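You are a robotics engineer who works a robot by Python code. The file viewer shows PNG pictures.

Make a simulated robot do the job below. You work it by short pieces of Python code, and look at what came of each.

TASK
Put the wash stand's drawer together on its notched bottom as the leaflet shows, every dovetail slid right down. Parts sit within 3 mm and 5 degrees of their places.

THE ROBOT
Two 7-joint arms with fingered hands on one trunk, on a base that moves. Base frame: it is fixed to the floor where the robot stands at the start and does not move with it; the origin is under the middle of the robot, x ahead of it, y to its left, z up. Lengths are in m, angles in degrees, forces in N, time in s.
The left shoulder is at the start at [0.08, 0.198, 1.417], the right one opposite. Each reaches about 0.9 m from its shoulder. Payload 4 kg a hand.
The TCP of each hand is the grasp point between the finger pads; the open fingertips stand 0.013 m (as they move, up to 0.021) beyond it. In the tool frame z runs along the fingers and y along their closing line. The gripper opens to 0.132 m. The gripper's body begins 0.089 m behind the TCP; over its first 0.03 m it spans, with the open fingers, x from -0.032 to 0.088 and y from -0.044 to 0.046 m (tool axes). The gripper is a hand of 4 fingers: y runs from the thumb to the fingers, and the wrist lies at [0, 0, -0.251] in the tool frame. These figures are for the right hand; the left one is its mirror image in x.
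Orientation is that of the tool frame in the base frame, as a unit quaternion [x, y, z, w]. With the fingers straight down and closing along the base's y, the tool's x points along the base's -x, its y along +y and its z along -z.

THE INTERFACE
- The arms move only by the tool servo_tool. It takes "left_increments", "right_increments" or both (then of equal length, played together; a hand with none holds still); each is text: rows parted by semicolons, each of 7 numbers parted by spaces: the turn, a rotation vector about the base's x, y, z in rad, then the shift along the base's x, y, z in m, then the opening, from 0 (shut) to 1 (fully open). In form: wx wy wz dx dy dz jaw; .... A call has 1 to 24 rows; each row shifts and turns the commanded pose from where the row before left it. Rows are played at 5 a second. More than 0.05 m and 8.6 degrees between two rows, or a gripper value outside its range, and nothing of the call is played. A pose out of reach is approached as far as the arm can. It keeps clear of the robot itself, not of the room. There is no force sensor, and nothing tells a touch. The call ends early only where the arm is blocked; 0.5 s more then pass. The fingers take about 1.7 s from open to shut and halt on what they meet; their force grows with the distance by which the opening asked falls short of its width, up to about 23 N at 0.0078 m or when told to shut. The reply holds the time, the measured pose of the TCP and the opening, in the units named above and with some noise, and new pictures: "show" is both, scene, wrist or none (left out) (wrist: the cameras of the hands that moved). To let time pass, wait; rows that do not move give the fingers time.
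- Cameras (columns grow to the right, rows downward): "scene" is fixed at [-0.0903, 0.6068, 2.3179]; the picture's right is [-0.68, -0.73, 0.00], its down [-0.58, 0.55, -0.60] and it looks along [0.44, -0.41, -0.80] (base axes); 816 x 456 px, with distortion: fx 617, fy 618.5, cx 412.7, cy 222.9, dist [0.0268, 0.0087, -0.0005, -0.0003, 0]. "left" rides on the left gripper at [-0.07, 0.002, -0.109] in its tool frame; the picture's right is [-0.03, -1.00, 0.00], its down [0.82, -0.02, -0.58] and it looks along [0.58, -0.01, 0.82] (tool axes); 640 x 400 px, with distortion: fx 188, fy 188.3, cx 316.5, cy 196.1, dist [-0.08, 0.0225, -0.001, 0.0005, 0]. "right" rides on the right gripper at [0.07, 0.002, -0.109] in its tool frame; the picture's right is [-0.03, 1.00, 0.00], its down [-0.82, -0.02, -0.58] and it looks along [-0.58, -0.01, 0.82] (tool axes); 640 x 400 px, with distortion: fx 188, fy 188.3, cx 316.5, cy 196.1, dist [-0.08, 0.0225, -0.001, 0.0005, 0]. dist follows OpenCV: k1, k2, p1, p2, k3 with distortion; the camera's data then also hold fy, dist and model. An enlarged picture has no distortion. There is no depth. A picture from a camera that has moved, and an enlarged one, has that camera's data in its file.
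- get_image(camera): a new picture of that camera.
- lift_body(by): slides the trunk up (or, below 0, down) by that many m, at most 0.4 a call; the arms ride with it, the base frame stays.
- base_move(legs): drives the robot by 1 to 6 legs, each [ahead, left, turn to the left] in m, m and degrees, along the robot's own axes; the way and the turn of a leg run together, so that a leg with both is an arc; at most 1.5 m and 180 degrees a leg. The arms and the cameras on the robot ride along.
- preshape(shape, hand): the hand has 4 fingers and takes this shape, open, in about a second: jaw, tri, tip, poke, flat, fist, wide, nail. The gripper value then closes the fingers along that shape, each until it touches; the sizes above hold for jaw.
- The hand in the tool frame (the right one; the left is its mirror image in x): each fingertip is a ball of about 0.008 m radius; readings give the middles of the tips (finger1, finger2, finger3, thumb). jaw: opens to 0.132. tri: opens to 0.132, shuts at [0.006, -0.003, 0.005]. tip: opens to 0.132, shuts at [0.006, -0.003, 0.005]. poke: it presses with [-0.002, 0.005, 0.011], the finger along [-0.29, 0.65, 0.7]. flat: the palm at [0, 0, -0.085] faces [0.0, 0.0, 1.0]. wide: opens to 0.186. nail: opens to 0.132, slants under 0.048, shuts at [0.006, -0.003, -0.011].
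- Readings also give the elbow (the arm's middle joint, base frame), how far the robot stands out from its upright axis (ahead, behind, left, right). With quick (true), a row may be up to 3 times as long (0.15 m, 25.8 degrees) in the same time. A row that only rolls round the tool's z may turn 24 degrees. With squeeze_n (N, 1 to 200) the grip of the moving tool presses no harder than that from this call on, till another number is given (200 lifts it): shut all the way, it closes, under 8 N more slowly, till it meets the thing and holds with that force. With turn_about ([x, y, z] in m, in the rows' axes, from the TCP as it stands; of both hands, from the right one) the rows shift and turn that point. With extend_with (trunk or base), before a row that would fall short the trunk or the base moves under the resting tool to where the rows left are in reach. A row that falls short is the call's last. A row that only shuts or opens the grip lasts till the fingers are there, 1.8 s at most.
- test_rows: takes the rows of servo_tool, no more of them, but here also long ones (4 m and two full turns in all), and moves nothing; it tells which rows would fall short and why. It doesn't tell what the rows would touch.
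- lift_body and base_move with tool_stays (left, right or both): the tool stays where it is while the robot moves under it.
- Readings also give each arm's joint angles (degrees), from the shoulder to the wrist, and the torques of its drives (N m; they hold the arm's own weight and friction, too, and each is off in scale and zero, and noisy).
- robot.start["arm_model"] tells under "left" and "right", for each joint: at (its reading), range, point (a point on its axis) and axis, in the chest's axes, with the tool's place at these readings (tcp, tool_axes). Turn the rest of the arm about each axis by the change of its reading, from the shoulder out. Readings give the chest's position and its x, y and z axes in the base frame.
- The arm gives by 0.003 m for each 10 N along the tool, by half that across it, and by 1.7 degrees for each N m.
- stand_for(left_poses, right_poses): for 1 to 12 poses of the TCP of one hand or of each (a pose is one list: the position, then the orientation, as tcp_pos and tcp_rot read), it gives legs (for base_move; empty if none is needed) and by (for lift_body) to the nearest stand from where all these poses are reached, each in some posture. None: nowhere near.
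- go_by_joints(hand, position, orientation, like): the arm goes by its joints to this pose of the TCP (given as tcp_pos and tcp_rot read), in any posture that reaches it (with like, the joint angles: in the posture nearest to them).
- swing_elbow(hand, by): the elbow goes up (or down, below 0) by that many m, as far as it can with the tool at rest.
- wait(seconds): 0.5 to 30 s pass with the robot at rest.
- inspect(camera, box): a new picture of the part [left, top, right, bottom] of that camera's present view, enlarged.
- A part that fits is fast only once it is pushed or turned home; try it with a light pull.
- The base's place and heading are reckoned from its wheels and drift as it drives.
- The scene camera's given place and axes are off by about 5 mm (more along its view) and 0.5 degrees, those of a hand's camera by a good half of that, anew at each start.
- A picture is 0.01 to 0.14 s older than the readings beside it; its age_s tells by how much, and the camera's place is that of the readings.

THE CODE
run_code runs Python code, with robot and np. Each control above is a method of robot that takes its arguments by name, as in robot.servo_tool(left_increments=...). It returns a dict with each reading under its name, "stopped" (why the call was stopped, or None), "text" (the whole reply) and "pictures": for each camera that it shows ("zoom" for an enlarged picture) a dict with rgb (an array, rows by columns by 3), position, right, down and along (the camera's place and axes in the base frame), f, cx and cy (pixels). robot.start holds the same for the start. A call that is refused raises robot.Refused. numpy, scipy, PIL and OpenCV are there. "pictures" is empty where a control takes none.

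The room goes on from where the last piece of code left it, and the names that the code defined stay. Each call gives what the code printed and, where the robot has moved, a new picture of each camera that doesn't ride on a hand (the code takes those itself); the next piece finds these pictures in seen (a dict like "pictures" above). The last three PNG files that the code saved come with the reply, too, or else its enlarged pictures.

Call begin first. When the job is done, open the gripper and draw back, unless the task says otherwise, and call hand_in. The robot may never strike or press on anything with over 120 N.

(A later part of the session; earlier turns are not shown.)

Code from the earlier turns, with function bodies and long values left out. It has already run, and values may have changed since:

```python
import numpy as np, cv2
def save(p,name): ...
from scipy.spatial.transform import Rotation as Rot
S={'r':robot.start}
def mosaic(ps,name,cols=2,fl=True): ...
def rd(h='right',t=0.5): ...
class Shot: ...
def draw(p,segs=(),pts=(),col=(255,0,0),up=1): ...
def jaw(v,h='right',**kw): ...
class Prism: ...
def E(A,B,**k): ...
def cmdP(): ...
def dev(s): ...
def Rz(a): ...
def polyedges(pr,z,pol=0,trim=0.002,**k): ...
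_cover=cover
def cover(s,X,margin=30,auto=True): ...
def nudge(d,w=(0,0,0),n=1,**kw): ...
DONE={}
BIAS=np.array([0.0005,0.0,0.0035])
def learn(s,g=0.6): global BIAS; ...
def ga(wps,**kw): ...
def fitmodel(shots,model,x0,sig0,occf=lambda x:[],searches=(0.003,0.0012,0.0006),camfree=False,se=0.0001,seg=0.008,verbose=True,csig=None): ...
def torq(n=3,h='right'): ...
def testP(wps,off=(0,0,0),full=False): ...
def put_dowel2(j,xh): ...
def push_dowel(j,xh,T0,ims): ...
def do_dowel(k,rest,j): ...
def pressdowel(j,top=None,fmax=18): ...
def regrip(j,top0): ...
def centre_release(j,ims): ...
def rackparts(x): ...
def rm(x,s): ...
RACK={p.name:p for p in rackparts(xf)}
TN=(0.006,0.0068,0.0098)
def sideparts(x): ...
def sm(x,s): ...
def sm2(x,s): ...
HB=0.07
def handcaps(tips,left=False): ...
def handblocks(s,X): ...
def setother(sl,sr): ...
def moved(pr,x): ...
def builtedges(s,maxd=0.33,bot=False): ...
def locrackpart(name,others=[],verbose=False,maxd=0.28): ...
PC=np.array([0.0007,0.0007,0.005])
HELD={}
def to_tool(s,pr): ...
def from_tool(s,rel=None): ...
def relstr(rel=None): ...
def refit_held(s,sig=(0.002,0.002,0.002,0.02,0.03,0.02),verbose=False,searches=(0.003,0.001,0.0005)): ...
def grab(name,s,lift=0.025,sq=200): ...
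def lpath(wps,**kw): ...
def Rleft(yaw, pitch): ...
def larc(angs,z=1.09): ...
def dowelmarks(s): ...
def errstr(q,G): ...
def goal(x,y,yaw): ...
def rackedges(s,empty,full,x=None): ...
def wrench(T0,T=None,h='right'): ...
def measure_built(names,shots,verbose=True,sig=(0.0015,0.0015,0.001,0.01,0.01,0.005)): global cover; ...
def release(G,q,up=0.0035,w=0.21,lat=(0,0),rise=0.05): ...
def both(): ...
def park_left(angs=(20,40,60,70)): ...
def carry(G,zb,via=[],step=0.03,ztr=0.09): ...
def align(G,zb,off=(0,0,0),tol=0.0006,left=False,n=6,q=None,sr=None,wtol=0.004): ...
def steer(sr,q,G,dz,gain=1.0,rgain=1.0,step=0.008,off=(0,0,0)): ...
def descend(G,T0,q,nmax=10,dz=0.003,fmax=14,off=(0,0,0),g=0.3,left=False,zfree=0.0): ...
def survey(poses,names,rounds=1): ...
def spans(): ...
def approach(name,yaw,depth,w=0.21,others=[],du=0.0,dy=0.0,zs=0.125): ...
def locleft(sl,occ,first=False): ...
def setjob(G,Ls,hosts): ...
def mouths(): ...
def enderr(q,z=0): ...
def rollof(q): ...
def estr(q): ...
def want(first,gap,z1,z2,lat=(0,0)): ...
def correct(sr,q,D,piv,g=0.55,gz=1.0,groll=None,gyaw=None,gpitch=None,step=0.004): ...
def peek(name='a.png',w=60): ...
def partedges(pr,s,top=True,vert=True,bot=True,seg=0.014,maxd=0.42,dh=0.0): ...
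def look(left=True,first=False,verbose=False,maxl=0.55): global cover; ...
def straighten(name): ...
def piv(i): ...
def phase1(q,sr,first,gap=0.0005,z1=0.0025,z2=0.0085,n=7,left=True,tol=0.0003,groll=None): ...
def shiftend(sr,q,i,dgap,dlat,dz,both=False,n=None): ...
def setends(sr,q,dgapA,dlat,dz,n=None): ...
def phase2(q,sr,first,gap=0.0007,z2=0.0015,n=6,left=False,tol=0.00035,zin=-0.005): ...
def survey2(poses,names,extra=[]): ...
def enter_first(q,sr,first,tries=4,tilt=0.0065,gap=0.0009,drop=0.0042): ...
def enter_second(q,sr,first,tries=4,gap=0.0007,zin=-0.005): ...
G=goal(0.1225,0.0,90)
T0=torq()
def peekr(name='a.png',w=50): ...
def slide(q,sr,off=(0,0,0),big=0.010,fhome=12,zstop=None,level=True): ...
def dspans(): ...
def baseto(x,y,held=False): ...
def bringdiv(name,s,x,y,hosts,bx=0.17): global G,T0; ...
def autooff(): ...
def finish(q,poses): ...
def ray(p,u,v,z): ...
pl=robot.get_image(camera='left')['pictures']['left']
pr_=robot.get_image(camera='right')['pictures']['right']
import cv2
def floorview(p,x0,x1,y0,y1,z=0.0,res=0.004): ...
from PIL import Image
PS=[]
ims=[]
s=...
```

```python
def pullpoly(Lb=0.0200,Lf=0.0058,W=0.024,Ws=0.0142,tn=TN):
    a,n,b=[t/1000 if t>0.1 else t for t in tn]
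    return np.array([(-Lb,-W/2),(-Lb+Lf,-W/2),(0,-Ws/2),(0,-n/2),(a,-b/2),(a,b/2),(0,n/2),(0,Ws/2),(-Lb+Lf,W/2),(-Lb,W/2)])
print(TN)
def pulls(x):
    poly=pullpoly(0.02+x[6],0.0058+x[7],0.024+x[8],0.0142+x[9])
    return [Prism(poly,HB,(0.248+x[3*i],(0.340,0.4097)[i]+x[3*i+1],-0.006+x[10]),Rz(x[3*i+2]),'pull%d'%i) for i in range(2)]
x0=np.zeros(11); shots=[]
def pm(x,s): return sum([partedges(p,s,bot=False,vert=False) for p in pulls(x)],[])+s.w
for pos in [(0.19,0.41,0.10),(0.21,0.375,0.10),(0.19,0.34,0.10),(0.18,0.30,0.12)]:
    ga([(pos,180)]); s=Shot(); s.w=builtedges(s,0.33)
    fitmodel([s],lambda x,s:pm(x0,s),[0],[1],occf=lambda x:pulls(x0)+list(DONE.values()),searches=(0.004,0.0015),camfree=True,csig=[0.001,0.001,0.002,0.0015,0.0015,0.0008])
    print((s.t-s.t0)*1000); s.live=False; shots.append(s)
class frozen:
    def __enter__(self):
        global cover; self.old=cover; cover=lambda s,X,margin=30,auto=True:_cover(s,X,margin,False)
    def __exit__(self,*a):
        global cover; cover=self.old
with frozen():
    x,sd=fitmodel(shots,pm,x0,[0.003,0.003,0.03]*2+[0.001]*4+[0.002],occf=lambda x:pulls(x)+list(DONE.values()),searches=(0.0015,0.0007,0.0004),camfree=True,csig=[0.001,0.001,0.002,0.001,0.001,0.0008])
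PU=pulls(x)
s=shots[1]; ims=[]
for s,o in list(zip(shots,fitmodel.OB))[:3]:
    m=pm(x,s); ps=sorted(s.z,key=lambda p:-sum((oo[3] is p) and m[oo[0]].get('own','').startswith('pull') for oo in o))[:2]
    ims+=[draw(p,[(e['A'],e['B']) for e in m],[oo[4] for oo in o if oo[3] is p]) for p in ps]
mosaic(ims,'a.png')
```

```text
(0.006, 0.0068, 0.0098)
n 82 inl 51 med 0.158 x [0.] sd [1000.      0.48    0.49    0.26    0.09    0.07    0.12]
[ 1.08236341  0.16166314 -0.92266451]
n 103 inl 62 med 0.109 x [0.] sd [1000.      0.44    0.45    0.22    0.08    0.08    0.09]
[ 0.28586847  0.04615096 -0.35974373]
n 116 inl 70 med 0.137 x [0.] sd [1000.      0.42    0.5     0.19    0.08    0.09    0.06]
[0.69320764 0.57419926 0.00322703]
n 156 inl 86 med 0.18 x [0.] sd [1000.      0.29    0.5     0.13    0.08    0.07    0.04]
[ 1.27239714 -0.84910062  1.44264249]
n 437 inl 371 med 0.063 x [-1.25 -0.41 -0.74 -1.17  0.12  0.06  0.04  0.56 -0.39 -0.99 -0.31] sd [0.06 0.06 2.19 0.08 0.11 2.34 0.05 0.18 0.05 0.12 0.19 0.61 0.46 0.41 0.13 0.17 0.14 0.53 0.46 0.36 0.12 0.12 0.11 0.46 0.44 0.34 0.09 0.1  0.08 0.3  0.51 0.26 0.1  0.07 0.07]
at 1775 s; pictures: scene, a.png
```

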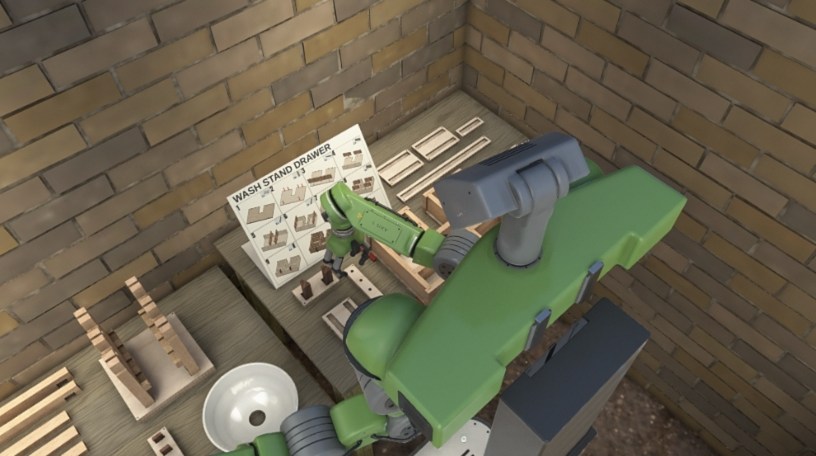

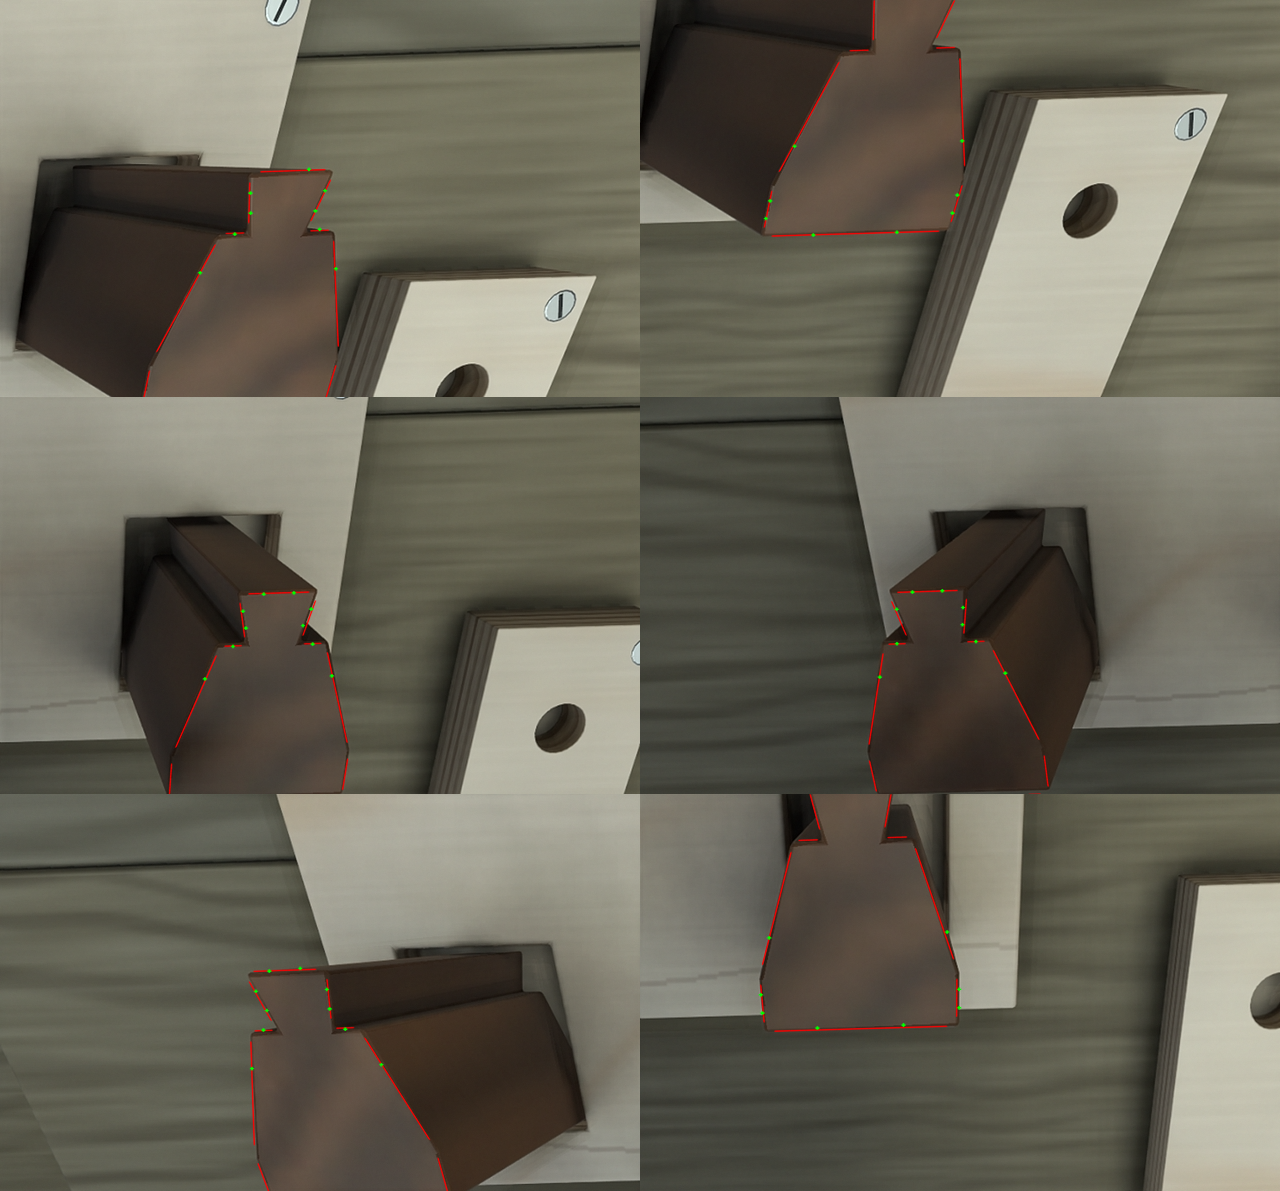

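```python
for p in PU: RACK[p.name]=Prism(pullpoly(0.0200,0.0062,0.0237,0.0133),HB,p.t,p.R,p.name)
print(PC)
def locrackpart(name,others=[],verbose=False,maxd=0.28):
    s=Shot(); m=sum([polyedges(RACK[k],HB,trim=0.0012,seg=0.014,maxd=maxd) for k in [name]+others],[])
    if name.startswith('pull'):
        m=sum([partedges(RACK[k],s,bot=False,vert=False) for k in [name]+others],[])
        m+=[e for e in partedges(RACK[name],s,top=False,bot=False)]
    fitmodel([s],lambda x,s:m,[0],[1],occf=lambda x:list(RACK.values()),searches=(0.003,0.0012,0.0005),camfree=True,verbose=verbose,csig=[0.001,0.001,0.002,0.0015,0.0015,0.0008])
    s.m=m; s.ob=fitmodel.OB[0]; s.sd=fitmodel.sd[-3:]; return s
learn(shots[-1])
s=approach('pull0',180,0.014,w=0.25,others=['pull1'],du=-0.0353,zs=0.12)
save(s.full,'b.png'); print(S['r']['right_fingertips'])
def pinchview(s,pr,name='a.png'):
    z=[s.zoom(pr.w([-0.012,0,0.066]),w=130)]
    mosaic([draw(z[0],[(e['A'],e['B']) for e in polyedges(pr,HB,trim=0.0003)],[])],name)
pinchview(s,RACK['pull0'])
```

```text
[0.0007 0.0007 0.005 ]
hover (array([-2.32914706,  1.54039826,  1.03266789]), array([ 0.24176707,  0.0588628 , -0.23386346])) 72 [0.16 0.13 0.1 ] w 0.0312
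  above (tool) [  0.73  -0.73 -25.57]
  grip err (tool) [ 2.3   0.07 -0.68] [-0.1   0.03  0.12] 69 F [-0.6 -0.3  0.8]
  grip err (tool) [0.54 0.6  0.09] [-0.15  0.02  0.09] 72 F [-0.5 -0.3  0.8]
[[0.018, 0.0238, 0.0049], [-0.018, 0.0235, 0.0043], [-0.0174, -0.0236, 0.0053], [0.018, -0.0244, 0.0047]]
at 1785 s; pictures: scene, b.png, a.png
```

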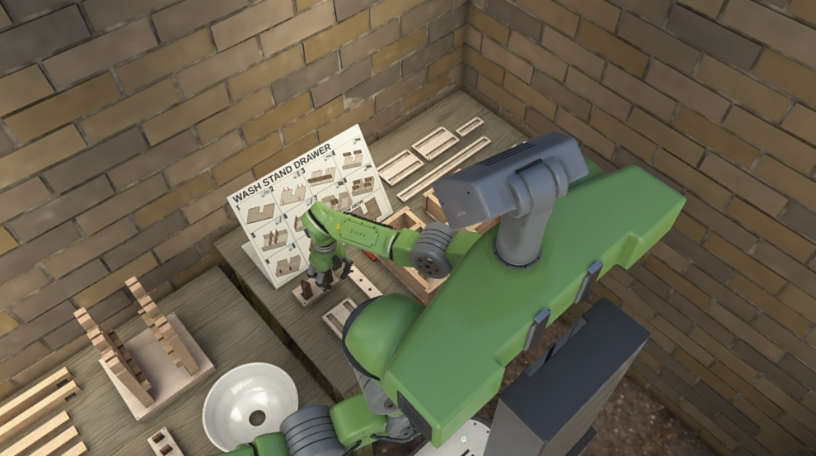

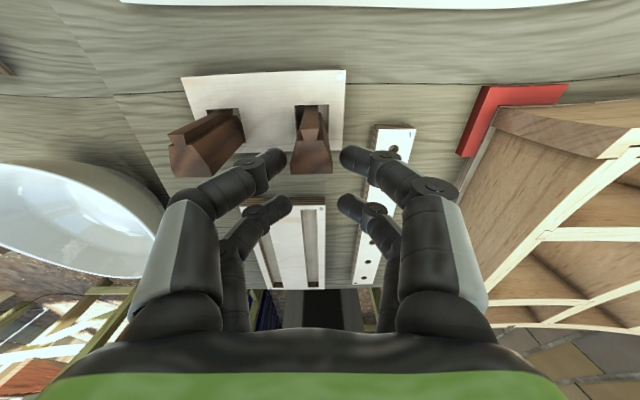

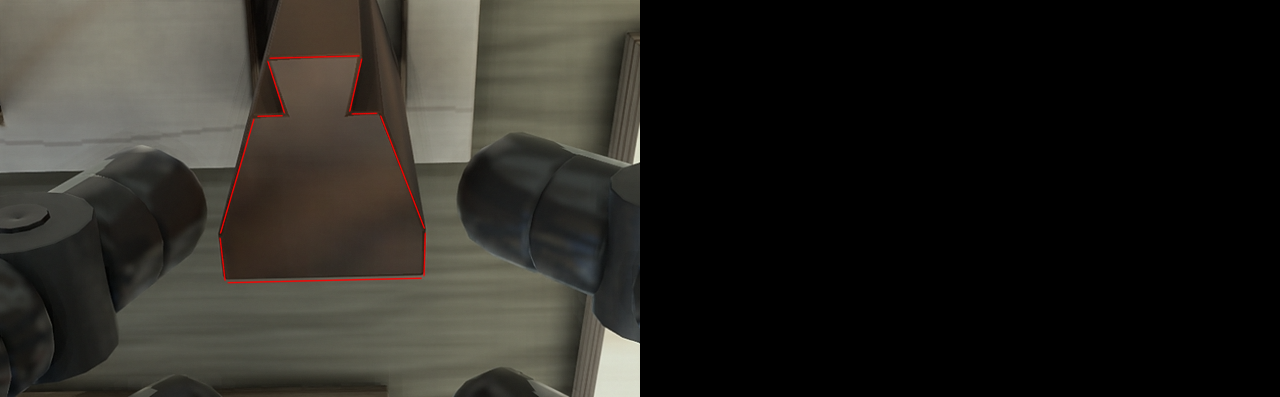

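```python
s=grab('pull0',s); q=from_tool(s); print((s.hsd*1000).round(2))
save(s.full,'b.png')
z=[s.zoom(q.w([-0.005,0,0.05]),w=110),s.zoom(q.w([0.003,0,0.0]),w=55)]
mosaic([draw(p,[(e['A'],e['B']) for e in partedges(q,s)],[]) for p in z]+z,'a.png')
```

```text
before top in tool [35.46  0.18 -9.1 ] turn(tool xyz) [0.15 0.02 0.09]
0.0126 [[0.0175, 0.0183, 0.0049], [-0.0183, 0.005, 0.0041], [-0.0171, -0.0061, 0.0039], [0.0185, -0.0169, 0.0057]]
F [-0.  -0.1 -0.1]
F [ 0.2  0.1 -0.6]
n 49 inl 35 med 0.051 x [  1.23   0.68  -6.89  16.15 -38.41  -4.17] sd [0.07 0.03 0.24 1.16 1.39 2.79]
after top in tool [ 38.04   1.43 -15.96] turn(tool xyz) [ 1.07 -2.19 -0.15]
[0.07 0.03 0.24 1.16 1.39 2.79]
at 1792 s; pictures: scene, b.png, a.png
```

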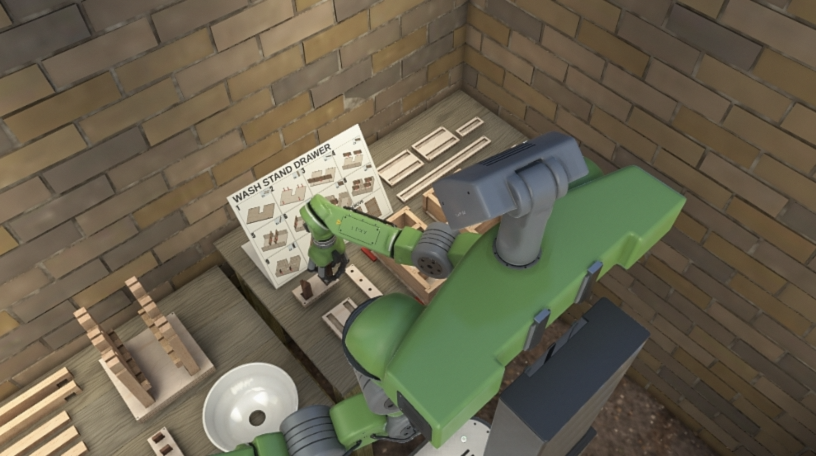

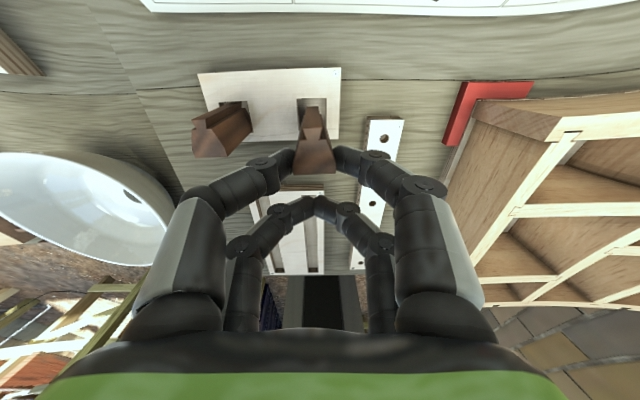

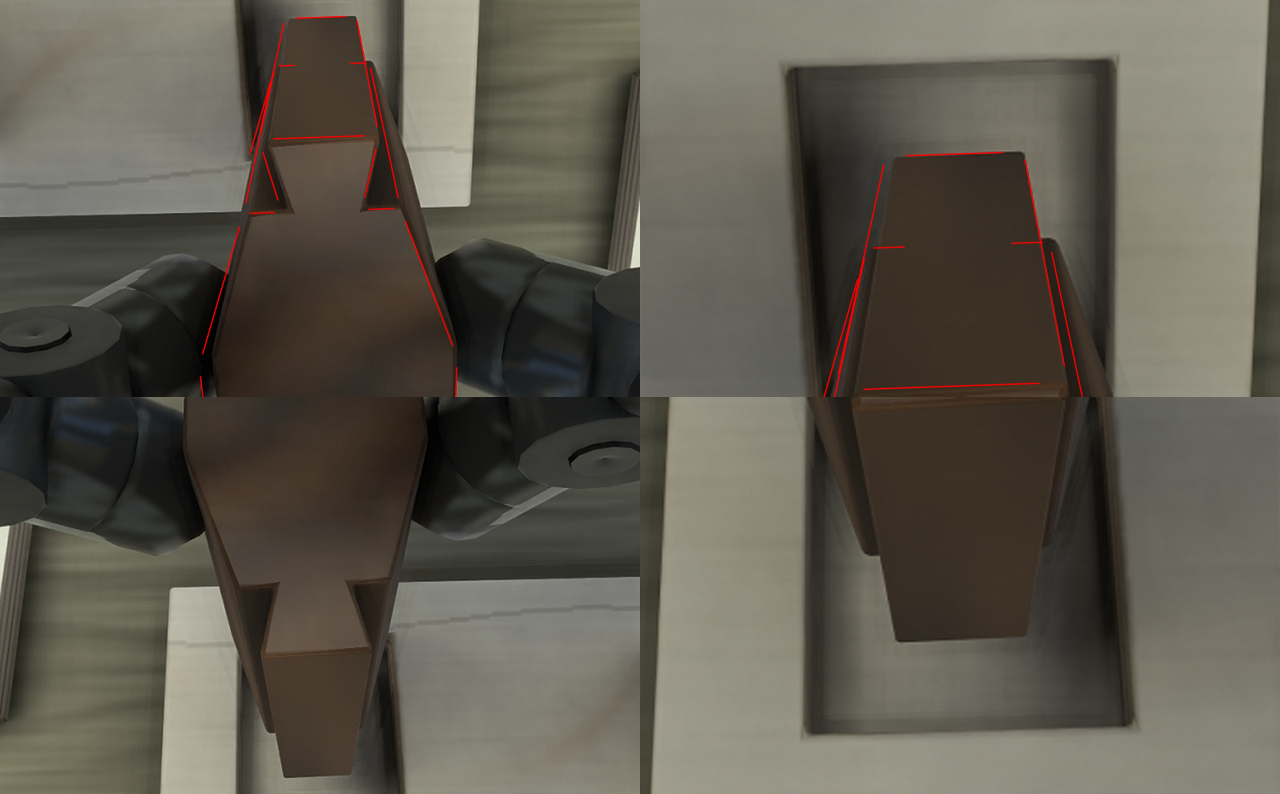

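```python
R0=HELD['R0']; print(R0)
HELD['rel']=(R0.copy(),np.array([0.0355,0.0008,-0.0095])-R0@[0,0,HB])
q=from_tool(s)
z=[s.zoom(q.w([-0.008,0,0.07]),w=90),s.zoom(q.w([0.003,0,0.02]),w=70)]
ims=[draw(p,[(e['A'],e['B']) for e in partedges(q,s)],[]) for p in z]
q=refit_held(s,sig=(0.001,0.001,0.0003,0.02,0.03,0.02),verbose=True,searches=(0.0012,0.0006,0.0004)); print(relstr())
ims+=[draw(p,[(e['A'],e['B']) for e in partedges(q,s)],[o[4] for o in s.hob if o[3] is p]) for p in z]
mosaic(ims,'a.png')
```

```text
[[ 1.  0. -0.]
 [ 0. -1.  0.]
 [-0. -0. -1.]]
n 52 inl 41 med 0.068 x [ -0.57   0.23  -0.1   16.56 -38.52 -11.34] sd [0.1  0.02 0.19 0.94 3.11 2.73]
top in tool [36.28  1.6  -9.57] turn(tool xyz) [ 0.95 -2.21 -0.65]
at 1792 s; pictures: a.png
```

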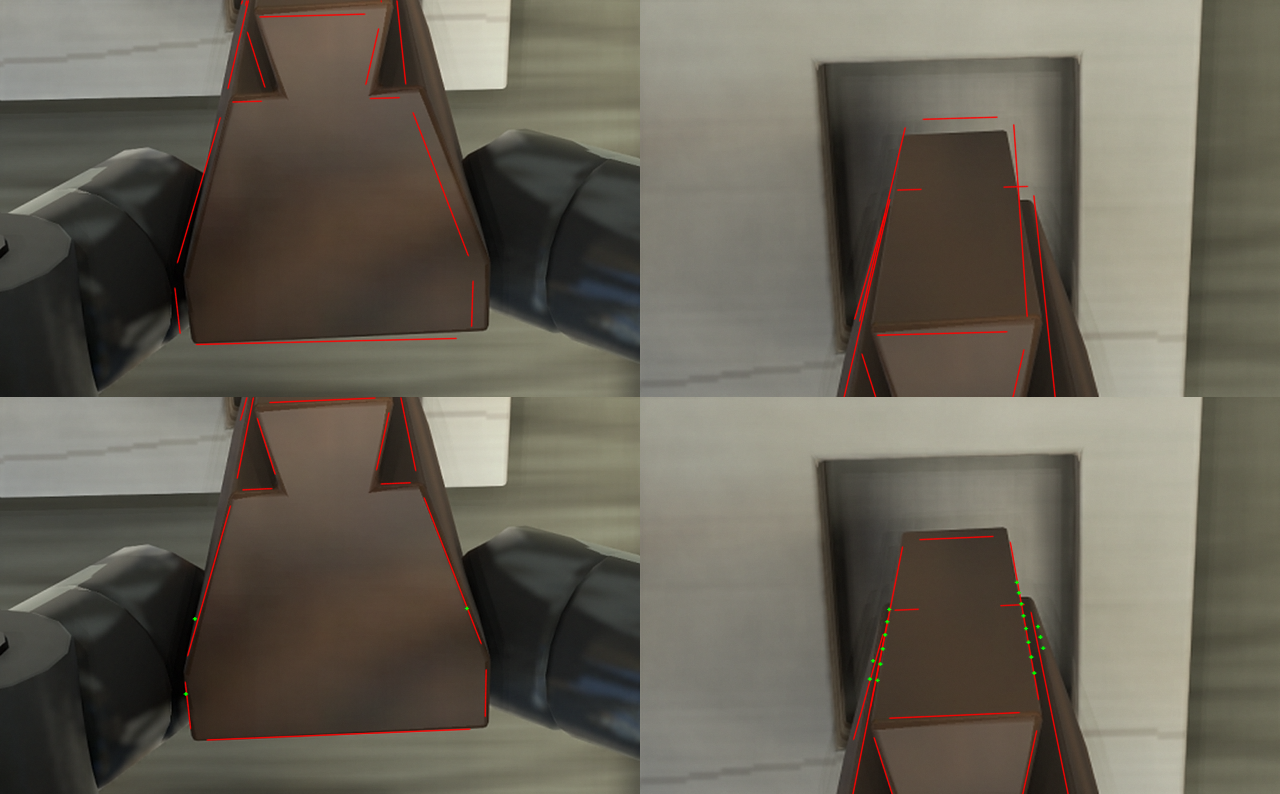

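```python
_partedges=partedges if '_partedges' not in globals() else _partedges
def partedges(pr,s,top=True,vert=True,bot=True,seg=0.014,maxd=0.42,dh=0.0):
    if not pr.name.startswith('pull'): return _partedges(pr,s,top,vert,bot,seg,maxd,dh)
    a=pr.poly; b=np.roll(a,-1,0); e=b-a; L=np.linalg.norm(e,axis=1); nrm=np.c_[e[:,1],-e[:,0]]/L[:,None]; o=[]
    c=(s.t0-pr.t)@pr.R; dist=np.linalg.norm(np.c_[c[:2]-a,np.full(len(a),c[2])],axis=1); facing=((c[:2]-a)*nrm).sum(1)/dist
    for i in range(len(a)):
        d=e[i]/L[i]; tr=min(0.001,0.2*L[i])
        if top: o.append(E(pr.w([*(a[i]+d*tr),pr.h]),pr.w([*(b[i]-d*tr),pr.h]),own=pr.name,seg=0.0025,maxd=maxd,kind='top'))
        if bot and facing[i]>0.02: o.append(E(pr.w([*(a[i]+d*tr),dh]),pr.w([*(b[i]-d*tr),dh]),own=pr.name,seg=0.0016 if i==4 else 0.003,maxd=maxd,kind='bot',minG=0.04))
    if vert:
        for i in (4,5):
            if facing[4]>0.03: o.append(E(pr.w([*a[i],0.002]),pr.w([*a[i],pr.h*0.6]),own=pr.name,seg=0.006,maxd=maxd,kind='vert',minG=0.03,smax=0.002))
    return o
HELD['rel']=(Rot.from_rotvec(np.radians([0.95,-1.3,-1.0])).as_matrix()@R0,None); HELD['rel']=(HELD['rel'][0],np.array([0.0359,0.0016,-0.0095])-HELD['rel'][0]@[0,0,HB])
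q=refit_held(s,sig=(0.001,0.001,0.0005,0.02,0.03,0.03),verbose=True,searches=(0.0012,0.0006,0.0004)); print(relstr())
def showpull(s,q,ob,name='a.png'):
    z=[s.zoom(q.w([-0.008,0,0.07]),w=90),s.zoom(q.w([0.003,0,0.02]),w=70)]
    m=partedges(q,s)
    mosaic([draw(p,[(e['A'],e['B']) for e in m],[]) for p in z]+[draw(p,[(e['A'],e['B']) for e in m],[o[4] for o in ob if o[3] is p]) for p in sorted(s.z,key=lambda p:-sum(o[3] is p for o in ob))[:2]],name)
showpull(s,q,s.hob)
```

```text
n 50 inl 47 med 0.04 x [-0.21 -0.02  0.82  0.74  1.75 -3.14] sd [0.06 0.02 0.17 0.86 1.06 2.68]
top in tool [35.63  1.61 -8.68] turn(tool xyz) [ 0.99 -1.2  -1.18]
at 1792 s; pictures: a.png
```

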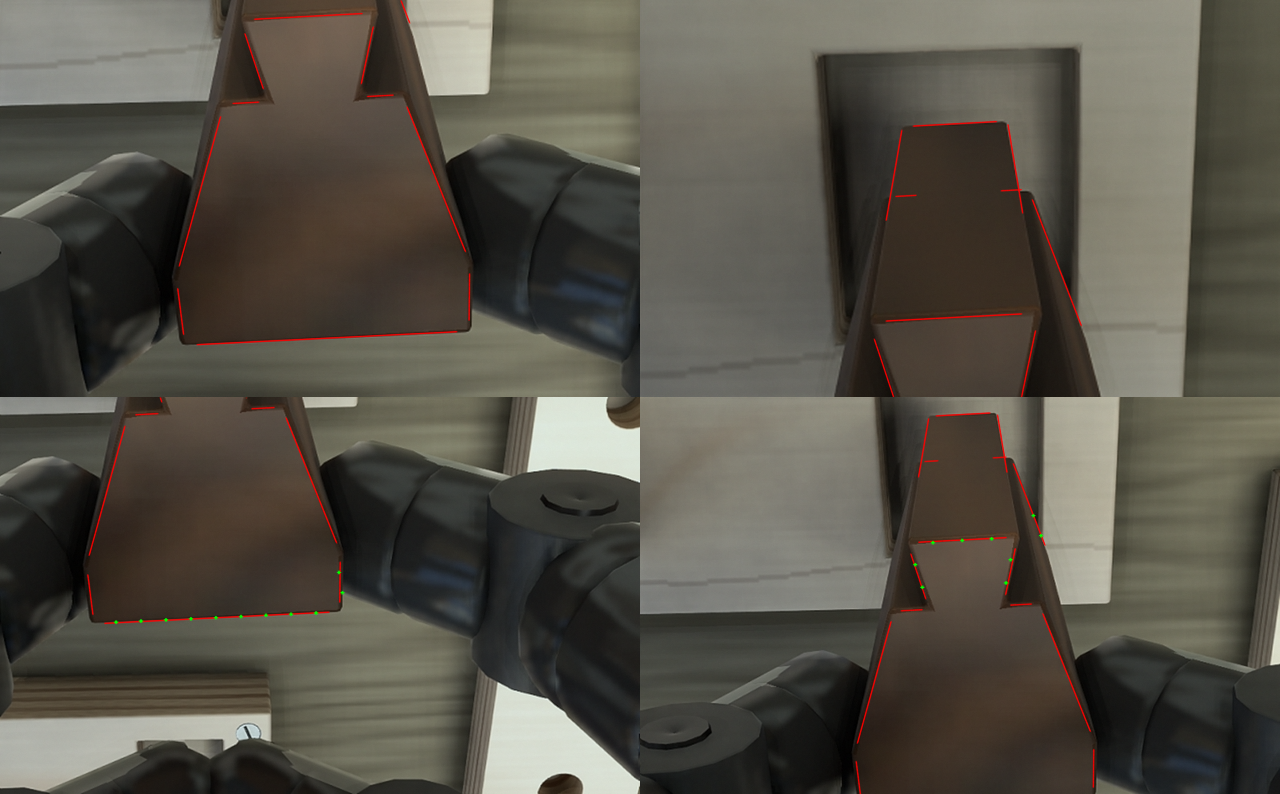

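```python
def lookp(sr=None,searches=(0.0014,0.0007,0.0004)):
    sr=sr or Shot(); q0=from_tool(sr); wr=builtedges(sr,0.26)
    fitmodel([sr],lambda x,s:wr,[0],[1],occf=lambda x:list(DONE.values())+[q0],searches=(0.003,0.001,0.0005),camfree=True,verbose=False)
    nw=len(fitmodel.OB[0]); mw=np.median(np.abs(fitmodel.res[0]))*1000
    pr=from_tool(sr); M=sr.tool()[1].as_matrix(); c=np.array([-0.0168,0,HB-0.014])
    def mv(x):
        R=Rot.from_rotvec(M@x[3:]).as_matrix()@pr.R; return Prism(pr.poly,pr.h,pr.w(c)+M@x[:3]-R@c,R,pr.name)
    x,sd=fitmodel([sr],lambda x,s:partedges(mv(x),s),np.zeros(6),(0.0007,0.0007,0.0002,0.02,0.03,0.03),occf=lambda x:[mv(x)]+list(DONE.values()),searches=searches,verbose=False)
    q=mv(x); HELD['rel']=to_tool(sr,q); sr.hob=fitmodel.OB[0]; m=partedges(q,sr)
    lookp.n=(nw,round(mw,3),len(sr.hob),round(np.median(np.abs(fitmodel.res[0]))*1000,3),'bot',sum(m[o[0]].get('kind')=='bot' for o in sr.hob),'vert',sum(m[o[0]].get('kind')=='vert' for o in sr.hob))
    return q,sr
def pstr(q):
    e=enderr(q)[1]*1000; t=enderr(q,HB)[1]*1000; w=np.degrees(Rot.from_matrix(q.R@DONE['front'].R.T@Rz(np.pi/2)).as_rotvec())
    return 'gap %.2f lat %.2f z %.2f | top gap %.2f lat %.2f | turn %s'%(*e,t[0],t[1],w.round(2))
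def bringpull(y):
    global G,T0
    c=cmdP()[0]+BIAS
    ga([((c[0],c[1],0.165),),((0.10,0.12,0.165),180)])
    baseto(0.05,0.0,held=True)
    G=goal(-0.0079,y,0); setjob(G,0.0,[None,'front'])
    R,t=HELD['rel']; Rt=Rot.from_matrix(G.R@R.T); pt=G.t-Rt.apply(t)
    print(testP([(pt+[0,0,0.1],Rt),(pt,Rt)]))
    carry(G,0.083,ztr=0.1); rd(); print(S['r']['right_joint angles'])
    T0=torq(); q,sr=lookp(); learn(sr); print(pstr(q),lookp.n,relstr()); showpull(sr,q,sr.hob); save(sr.full,'b.png'); return q,sr
q,sr=bringpull(0.082)
```

```text
base [0.0467, -0.0024, -1.0] None [0.0501, -0.0002, 1.4259]
[]
n 187 inl 164 med 0.071 x [0.] sd [1000.      0.35    0.41    0.14    0.09    0.08    0.05]
reloc: shift [0.9 0.8 0.3] yaw 0.07 PB [ 0.4983 -0.1707  0.8325] -1.13
187
every row is in reach
[-20.5, -33.3, 72.3, 68.1, 128.8, 134.5, -118.7]
gap 0.09 lat -0.84 z 14.52 | top gap 0.86 lat -1.00 | turn [ 0.13 -0.63 -1.04] (119, np.float64(0.035), 53, np.float64(0.063), 'bot', 9, 'vert', 14) top in tool [36.06  2.06 -8.77] turn(tool xyz) [ 0.82 -0.59 -0.2 ]
at 1805 s; pictures: scene, a.png, b.png
```

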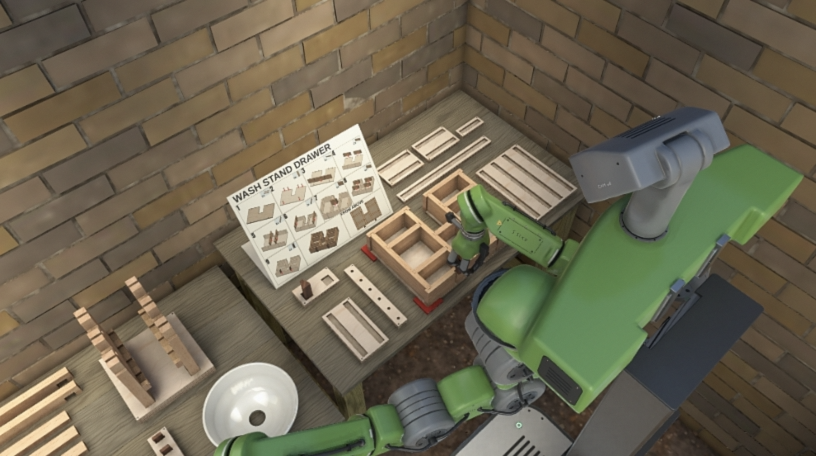

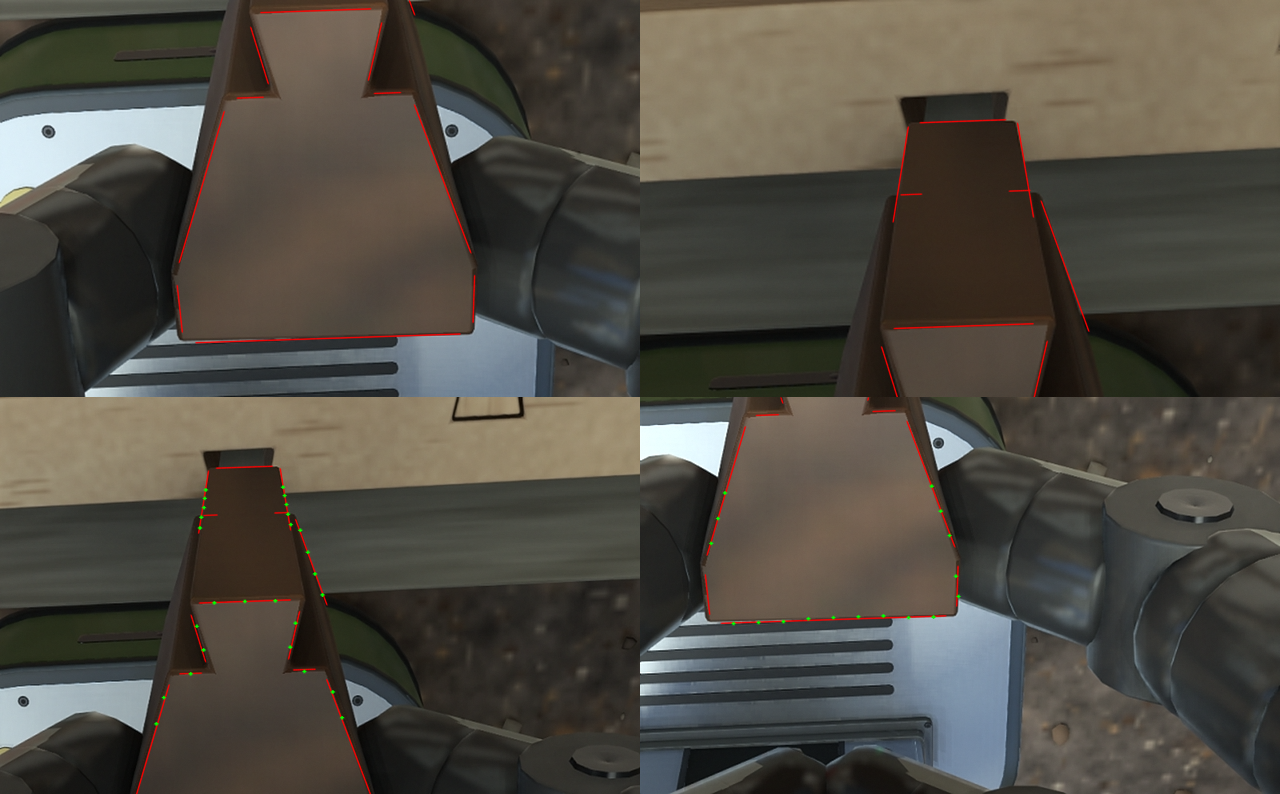

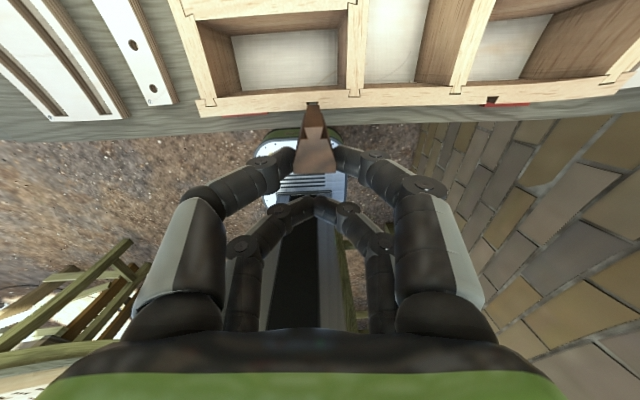

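```python
def pwant(gap,z,lat=0):
    m=mouths()[1]; return Prism(HELD['poly'],HB,m[0]+m[1]*gap+m[2]*lat+[0,0,z],DONE['front'].R@Rz(-np.pi/2),HELD['name'])
def palign(q,sr,gap=0.0006,z=0.0016,n=8,tol=0.0003):
    for i in range(n):
        e=enderr(q)[1]; D=pwant(gap,z); w=np.degrees(Rot.from_matrix(D.R@q.R.T).as_rotvec())
        if abs(e[1])<tol and abs(e[0]-gap)<0.0004 and abs(e[2]-z)<0.0008 and np.abs(w).max()<0.8: return q,sr,True
        k=0.7 if np.abs(w).max()>0.45 else 0.0
        correct(sr,q,D,[0.003,0,0],gz=0.85 if e[2]>z+0.003 else 0.6,groll=k,gpitch=k,gyaw=k)
        q,sr=lookp(); print(pstr(q),lookp.n)
    return q,sr,False
q,sr,ok=palign(q,sr); print(ok,relstr()); showpull(sr,q,sr.hob)
```

```text
Traceback (most recent call last):
  File "code48", line 20, in fitmodel
    sol=least_squares(res,np.r_[x,y],x_scale=1e-3,max_nfev=30,ftol=1e-5); x,y=sol.x[:n],sol.x[n:]
  File "code48", line 18, in res
    r=np.concatenate(er(z))/se; c=max(1.5,sr/se/6); r=np.sign(r)*c*np.sqrt(np.log1p((r/c)**2))
                     ~~^^^
  File "code48", line 16, in er
    def er(z): return [edgeres(*cp(k,z[n:]),mdl(z[:n],k),o) for k,o in enumerate(OB)]
                       ~~~~~~~^^^^^^^^^^^^^^^^^^^^^^^^^^^^^
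  File "code29", line 72, in edgeres
    A=np.array([e['A'] for e in edges])[idx]-t; B=np.array([e['B'] for e in edges])[idx]-t
      ~~~~~~~~~~~~~~~~~~~~~~~~~~~~~~~~~^^^^^
IndexError: index 16 is out of bounds for axis 0 with size 16
at 1807 s; pictures: scene, 12011_zoom.png, 12012_zoom.png, 12013_zoom.png
```

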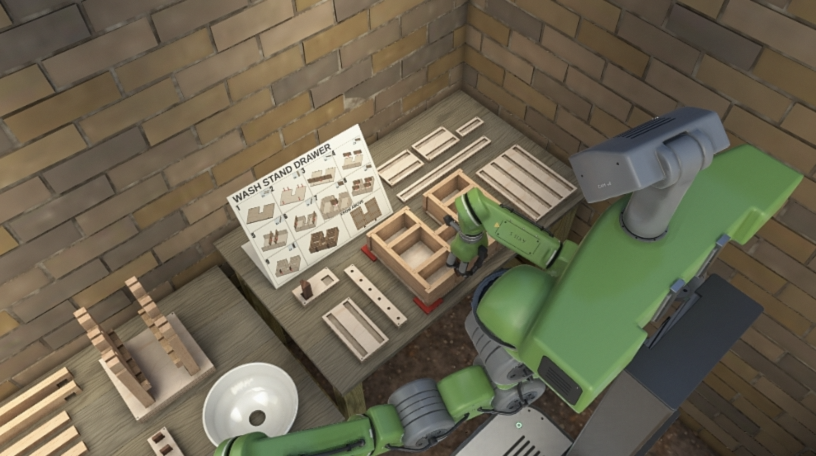

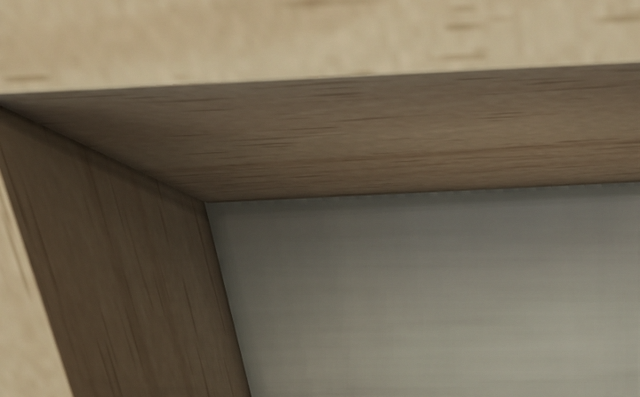

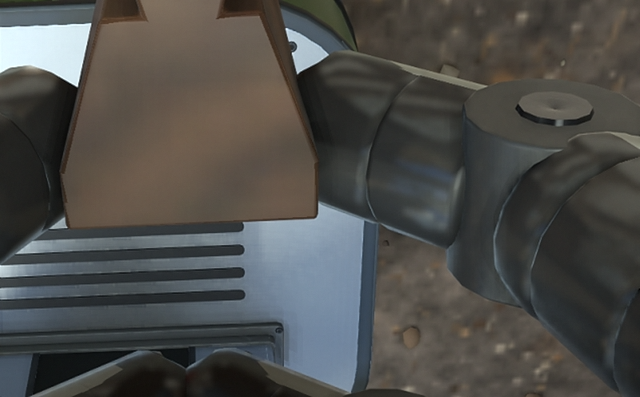

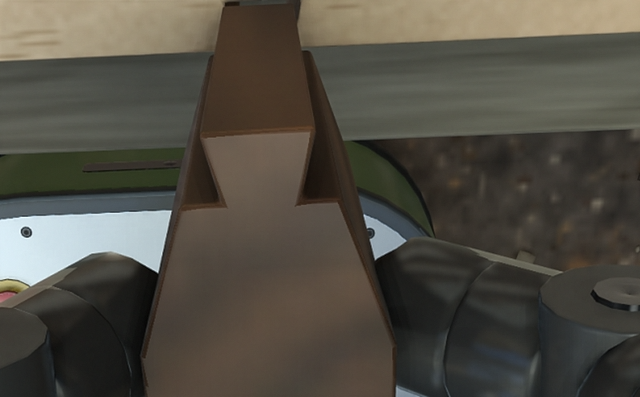

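```python
def partedges(pr,s,top=True,vert=True,bot=True,seg=0.014,maxd=0.42,dh=0.0):
    if not pr.name.startswith('pull'): return _partedges(pr,s,top,vert,bot,seg,maxd,dh)
    a=pr.poly; b=np.roll(a,-1,0); e=b-a; L=np.linalg.norm(e,axis=1); o=[]
    for i in range(len(a)):
        d=e[i]/L[i]; tr=min(0.001,0.2*L[i])
        if top: o.append(E(pr.w([*(a[i]+d*tr),pr.h]),pr.w([*(b[i]-d*tr),pr.h]),own=pr.name,seg=0.0025,maxd=maxd,kind='top'))
        if bot and i in (1,2,4,6,7): o.append(E(pr.w([*(a[i]+d*tr),dh]),pr.w([*(b[i]-d*tr),dh]),own=pr.name,seg=0.0016 if i==4 else 0.003,maxd=maxd,kind='bot',minG=0.04))
    if vert and pr.name not in DONE:
        for i in (4,5): o.append(E(pr.w([*a[i],0.002]),pr.w([*a[i],pr.h*0.6]),own=pr.name,seg=0.006,maxd=maxd,kind='vert',minG=0.03,smax=0.002))
    return o
q,sr=lookp(); print(pstr(q),lookp.n,relstr())
q,sr,ok=palign(q,sr); print(ok,relstr()); showpull(sr,q,sr.hob)
```

```text
gap -0.70 lat 0.59 z 2.55 | top gap -0.67 lat 0.94 | turn [-0.29 -0.02  0.37] (116, np.float64(0.028), 55, np.float64(0.073), 'bot', 13, 'vert', 12) top in tool [35.78  1.56 -8.52] turn(tool xyz) [ 0.82 -0.74 -1.12]
gap -0.73 lat 0.11 z 2.54 | top gap -0.84 lat 0.70 | turn [-0.48  0.09 -0.19] (116, np.float64(0.032), 55, np.float64(0.05), 'bot', 12, 'vert', 13)
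gap 1.22 lat 0.18 z 1.55 | top gap 1.11 lat 0.29 | turn [-0.09  0.08 -0.14] (111, np.float64(0.028), 55, np.float64(0.07), 'bot', 11, 'vert', 14)
gap -0.53 lat -0.11 z 1.10 | top gap 0.13 lat -0.26 | turn [ 0.12 -0.54 -0.48] (114, np.float64(0.035), 57, np.float64(0.062), 'bot', 13, 'vert', 14)
gap -0.63 lat 0.29 z 1.47 | top gap -0.13 lat 0.24 | turn [ 0.04 -0.41 -0.16] (111, np.float64(0.034), 55, np.float64(0.062), 'bot', 13, 'vert', 12)
gap -0.65 lat 0.30 z 1.46 | top gap -0.15 lat 0.27 | turn [ 0.02 -0.4  -0.16] (111, np.float64(0.031), 55, np.float64(0.062), 'bot', 13, 'vert', 12)
gap 1.30 lat -0.12 z 1.29 | top gap 1.28 lat 0.01 | turn [-0.1   0.01  0.3 ] (108, np.float64(0.024), 56, np.float64(0.062), 'bot', 12, 'vert', 14)
gap 1.33 lat -0.14 z 1.23 | top gap 1.29 lat 0.03 | turn [-0.14  0.03  0.47] (108, np.float64(0.024), 54, np.float64(0.061), 'bot', 10, 'vert', 14)
gap -0.60 lat -0.71 z 1.94 | top gap 0.11 lat -0.72 | turn [ 0.01 -0.57 -0.22] (115, np.float64(0.034), 56, np.float64(0.056), 'bot', 13, 'vert', 13)
False top in tool [35.89  1.95 -8.35] turn(tool xyz) [ 0.86 -0.04 -0.19]
at 1817 s; pictures: scene, a.png
```

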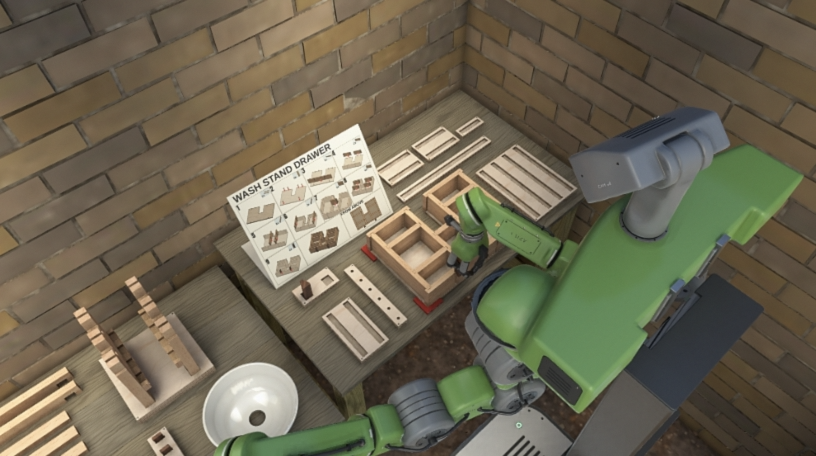

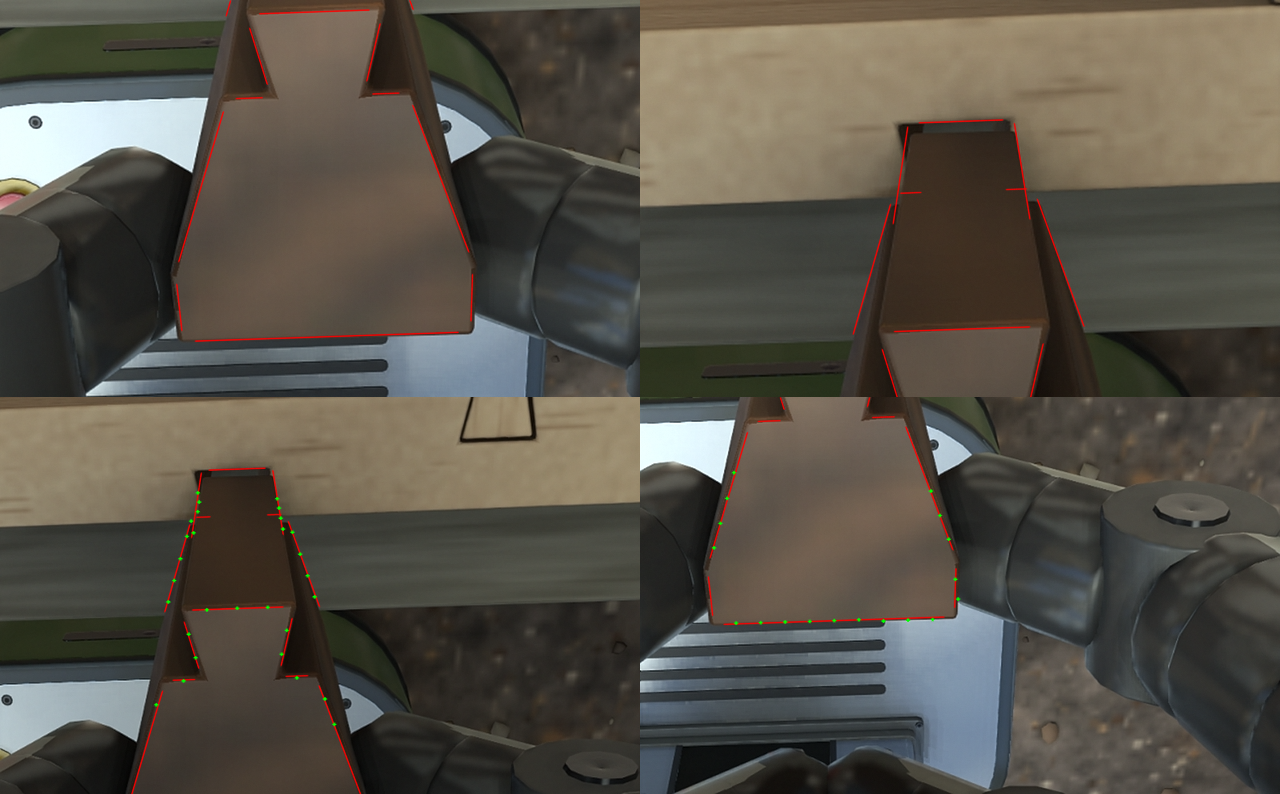

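```python
def setrel(top,turn):
    R=Rot.from_rotvec(np.radians(turn)).as_matrix()@HELD['R0']; HELD['rel']=(R,np.array(top)/1000-R@[0,0,HB])
setrel([35.78,1.56,-8.52],[0.82,-0.85,-1.12])
nudge((-0.0005,0,0.008),n=2)
for i in range(2):
    q,sr=lookp(searches=(0.0007,0.0004)); print(pstr(q),lookp.n,relstr())
showpull(sr,q,sr.hob)
```

```text
gap 2.16 lat 0.46 z 9.36 | top gap 1.13 lat 0.37 | turn [0.08 0.84 1.7 ] (117, np.float64(0.034), 49, np.float64(0.048), 'bot', 6, 'vert', 14) top in tool [35.58  1.33 -8.35] turn(tool xyz) [ 0.92 -1.43 -2.12]
gap 2.60 lat 0.22 z 9.20 | top gap 1.09 lat 0.41 | turn [-0.13  1.23  1.97] (118, np.float64(0.036), 51, np.float64(0.039), 'bot', 8, 'vert', 14) top in tool [35.6   1.28 -8.2 ] turn(tool xyz) [ 0.72 -1.81 -2.39]
at 1819 s; pictures: scene, a.png
```

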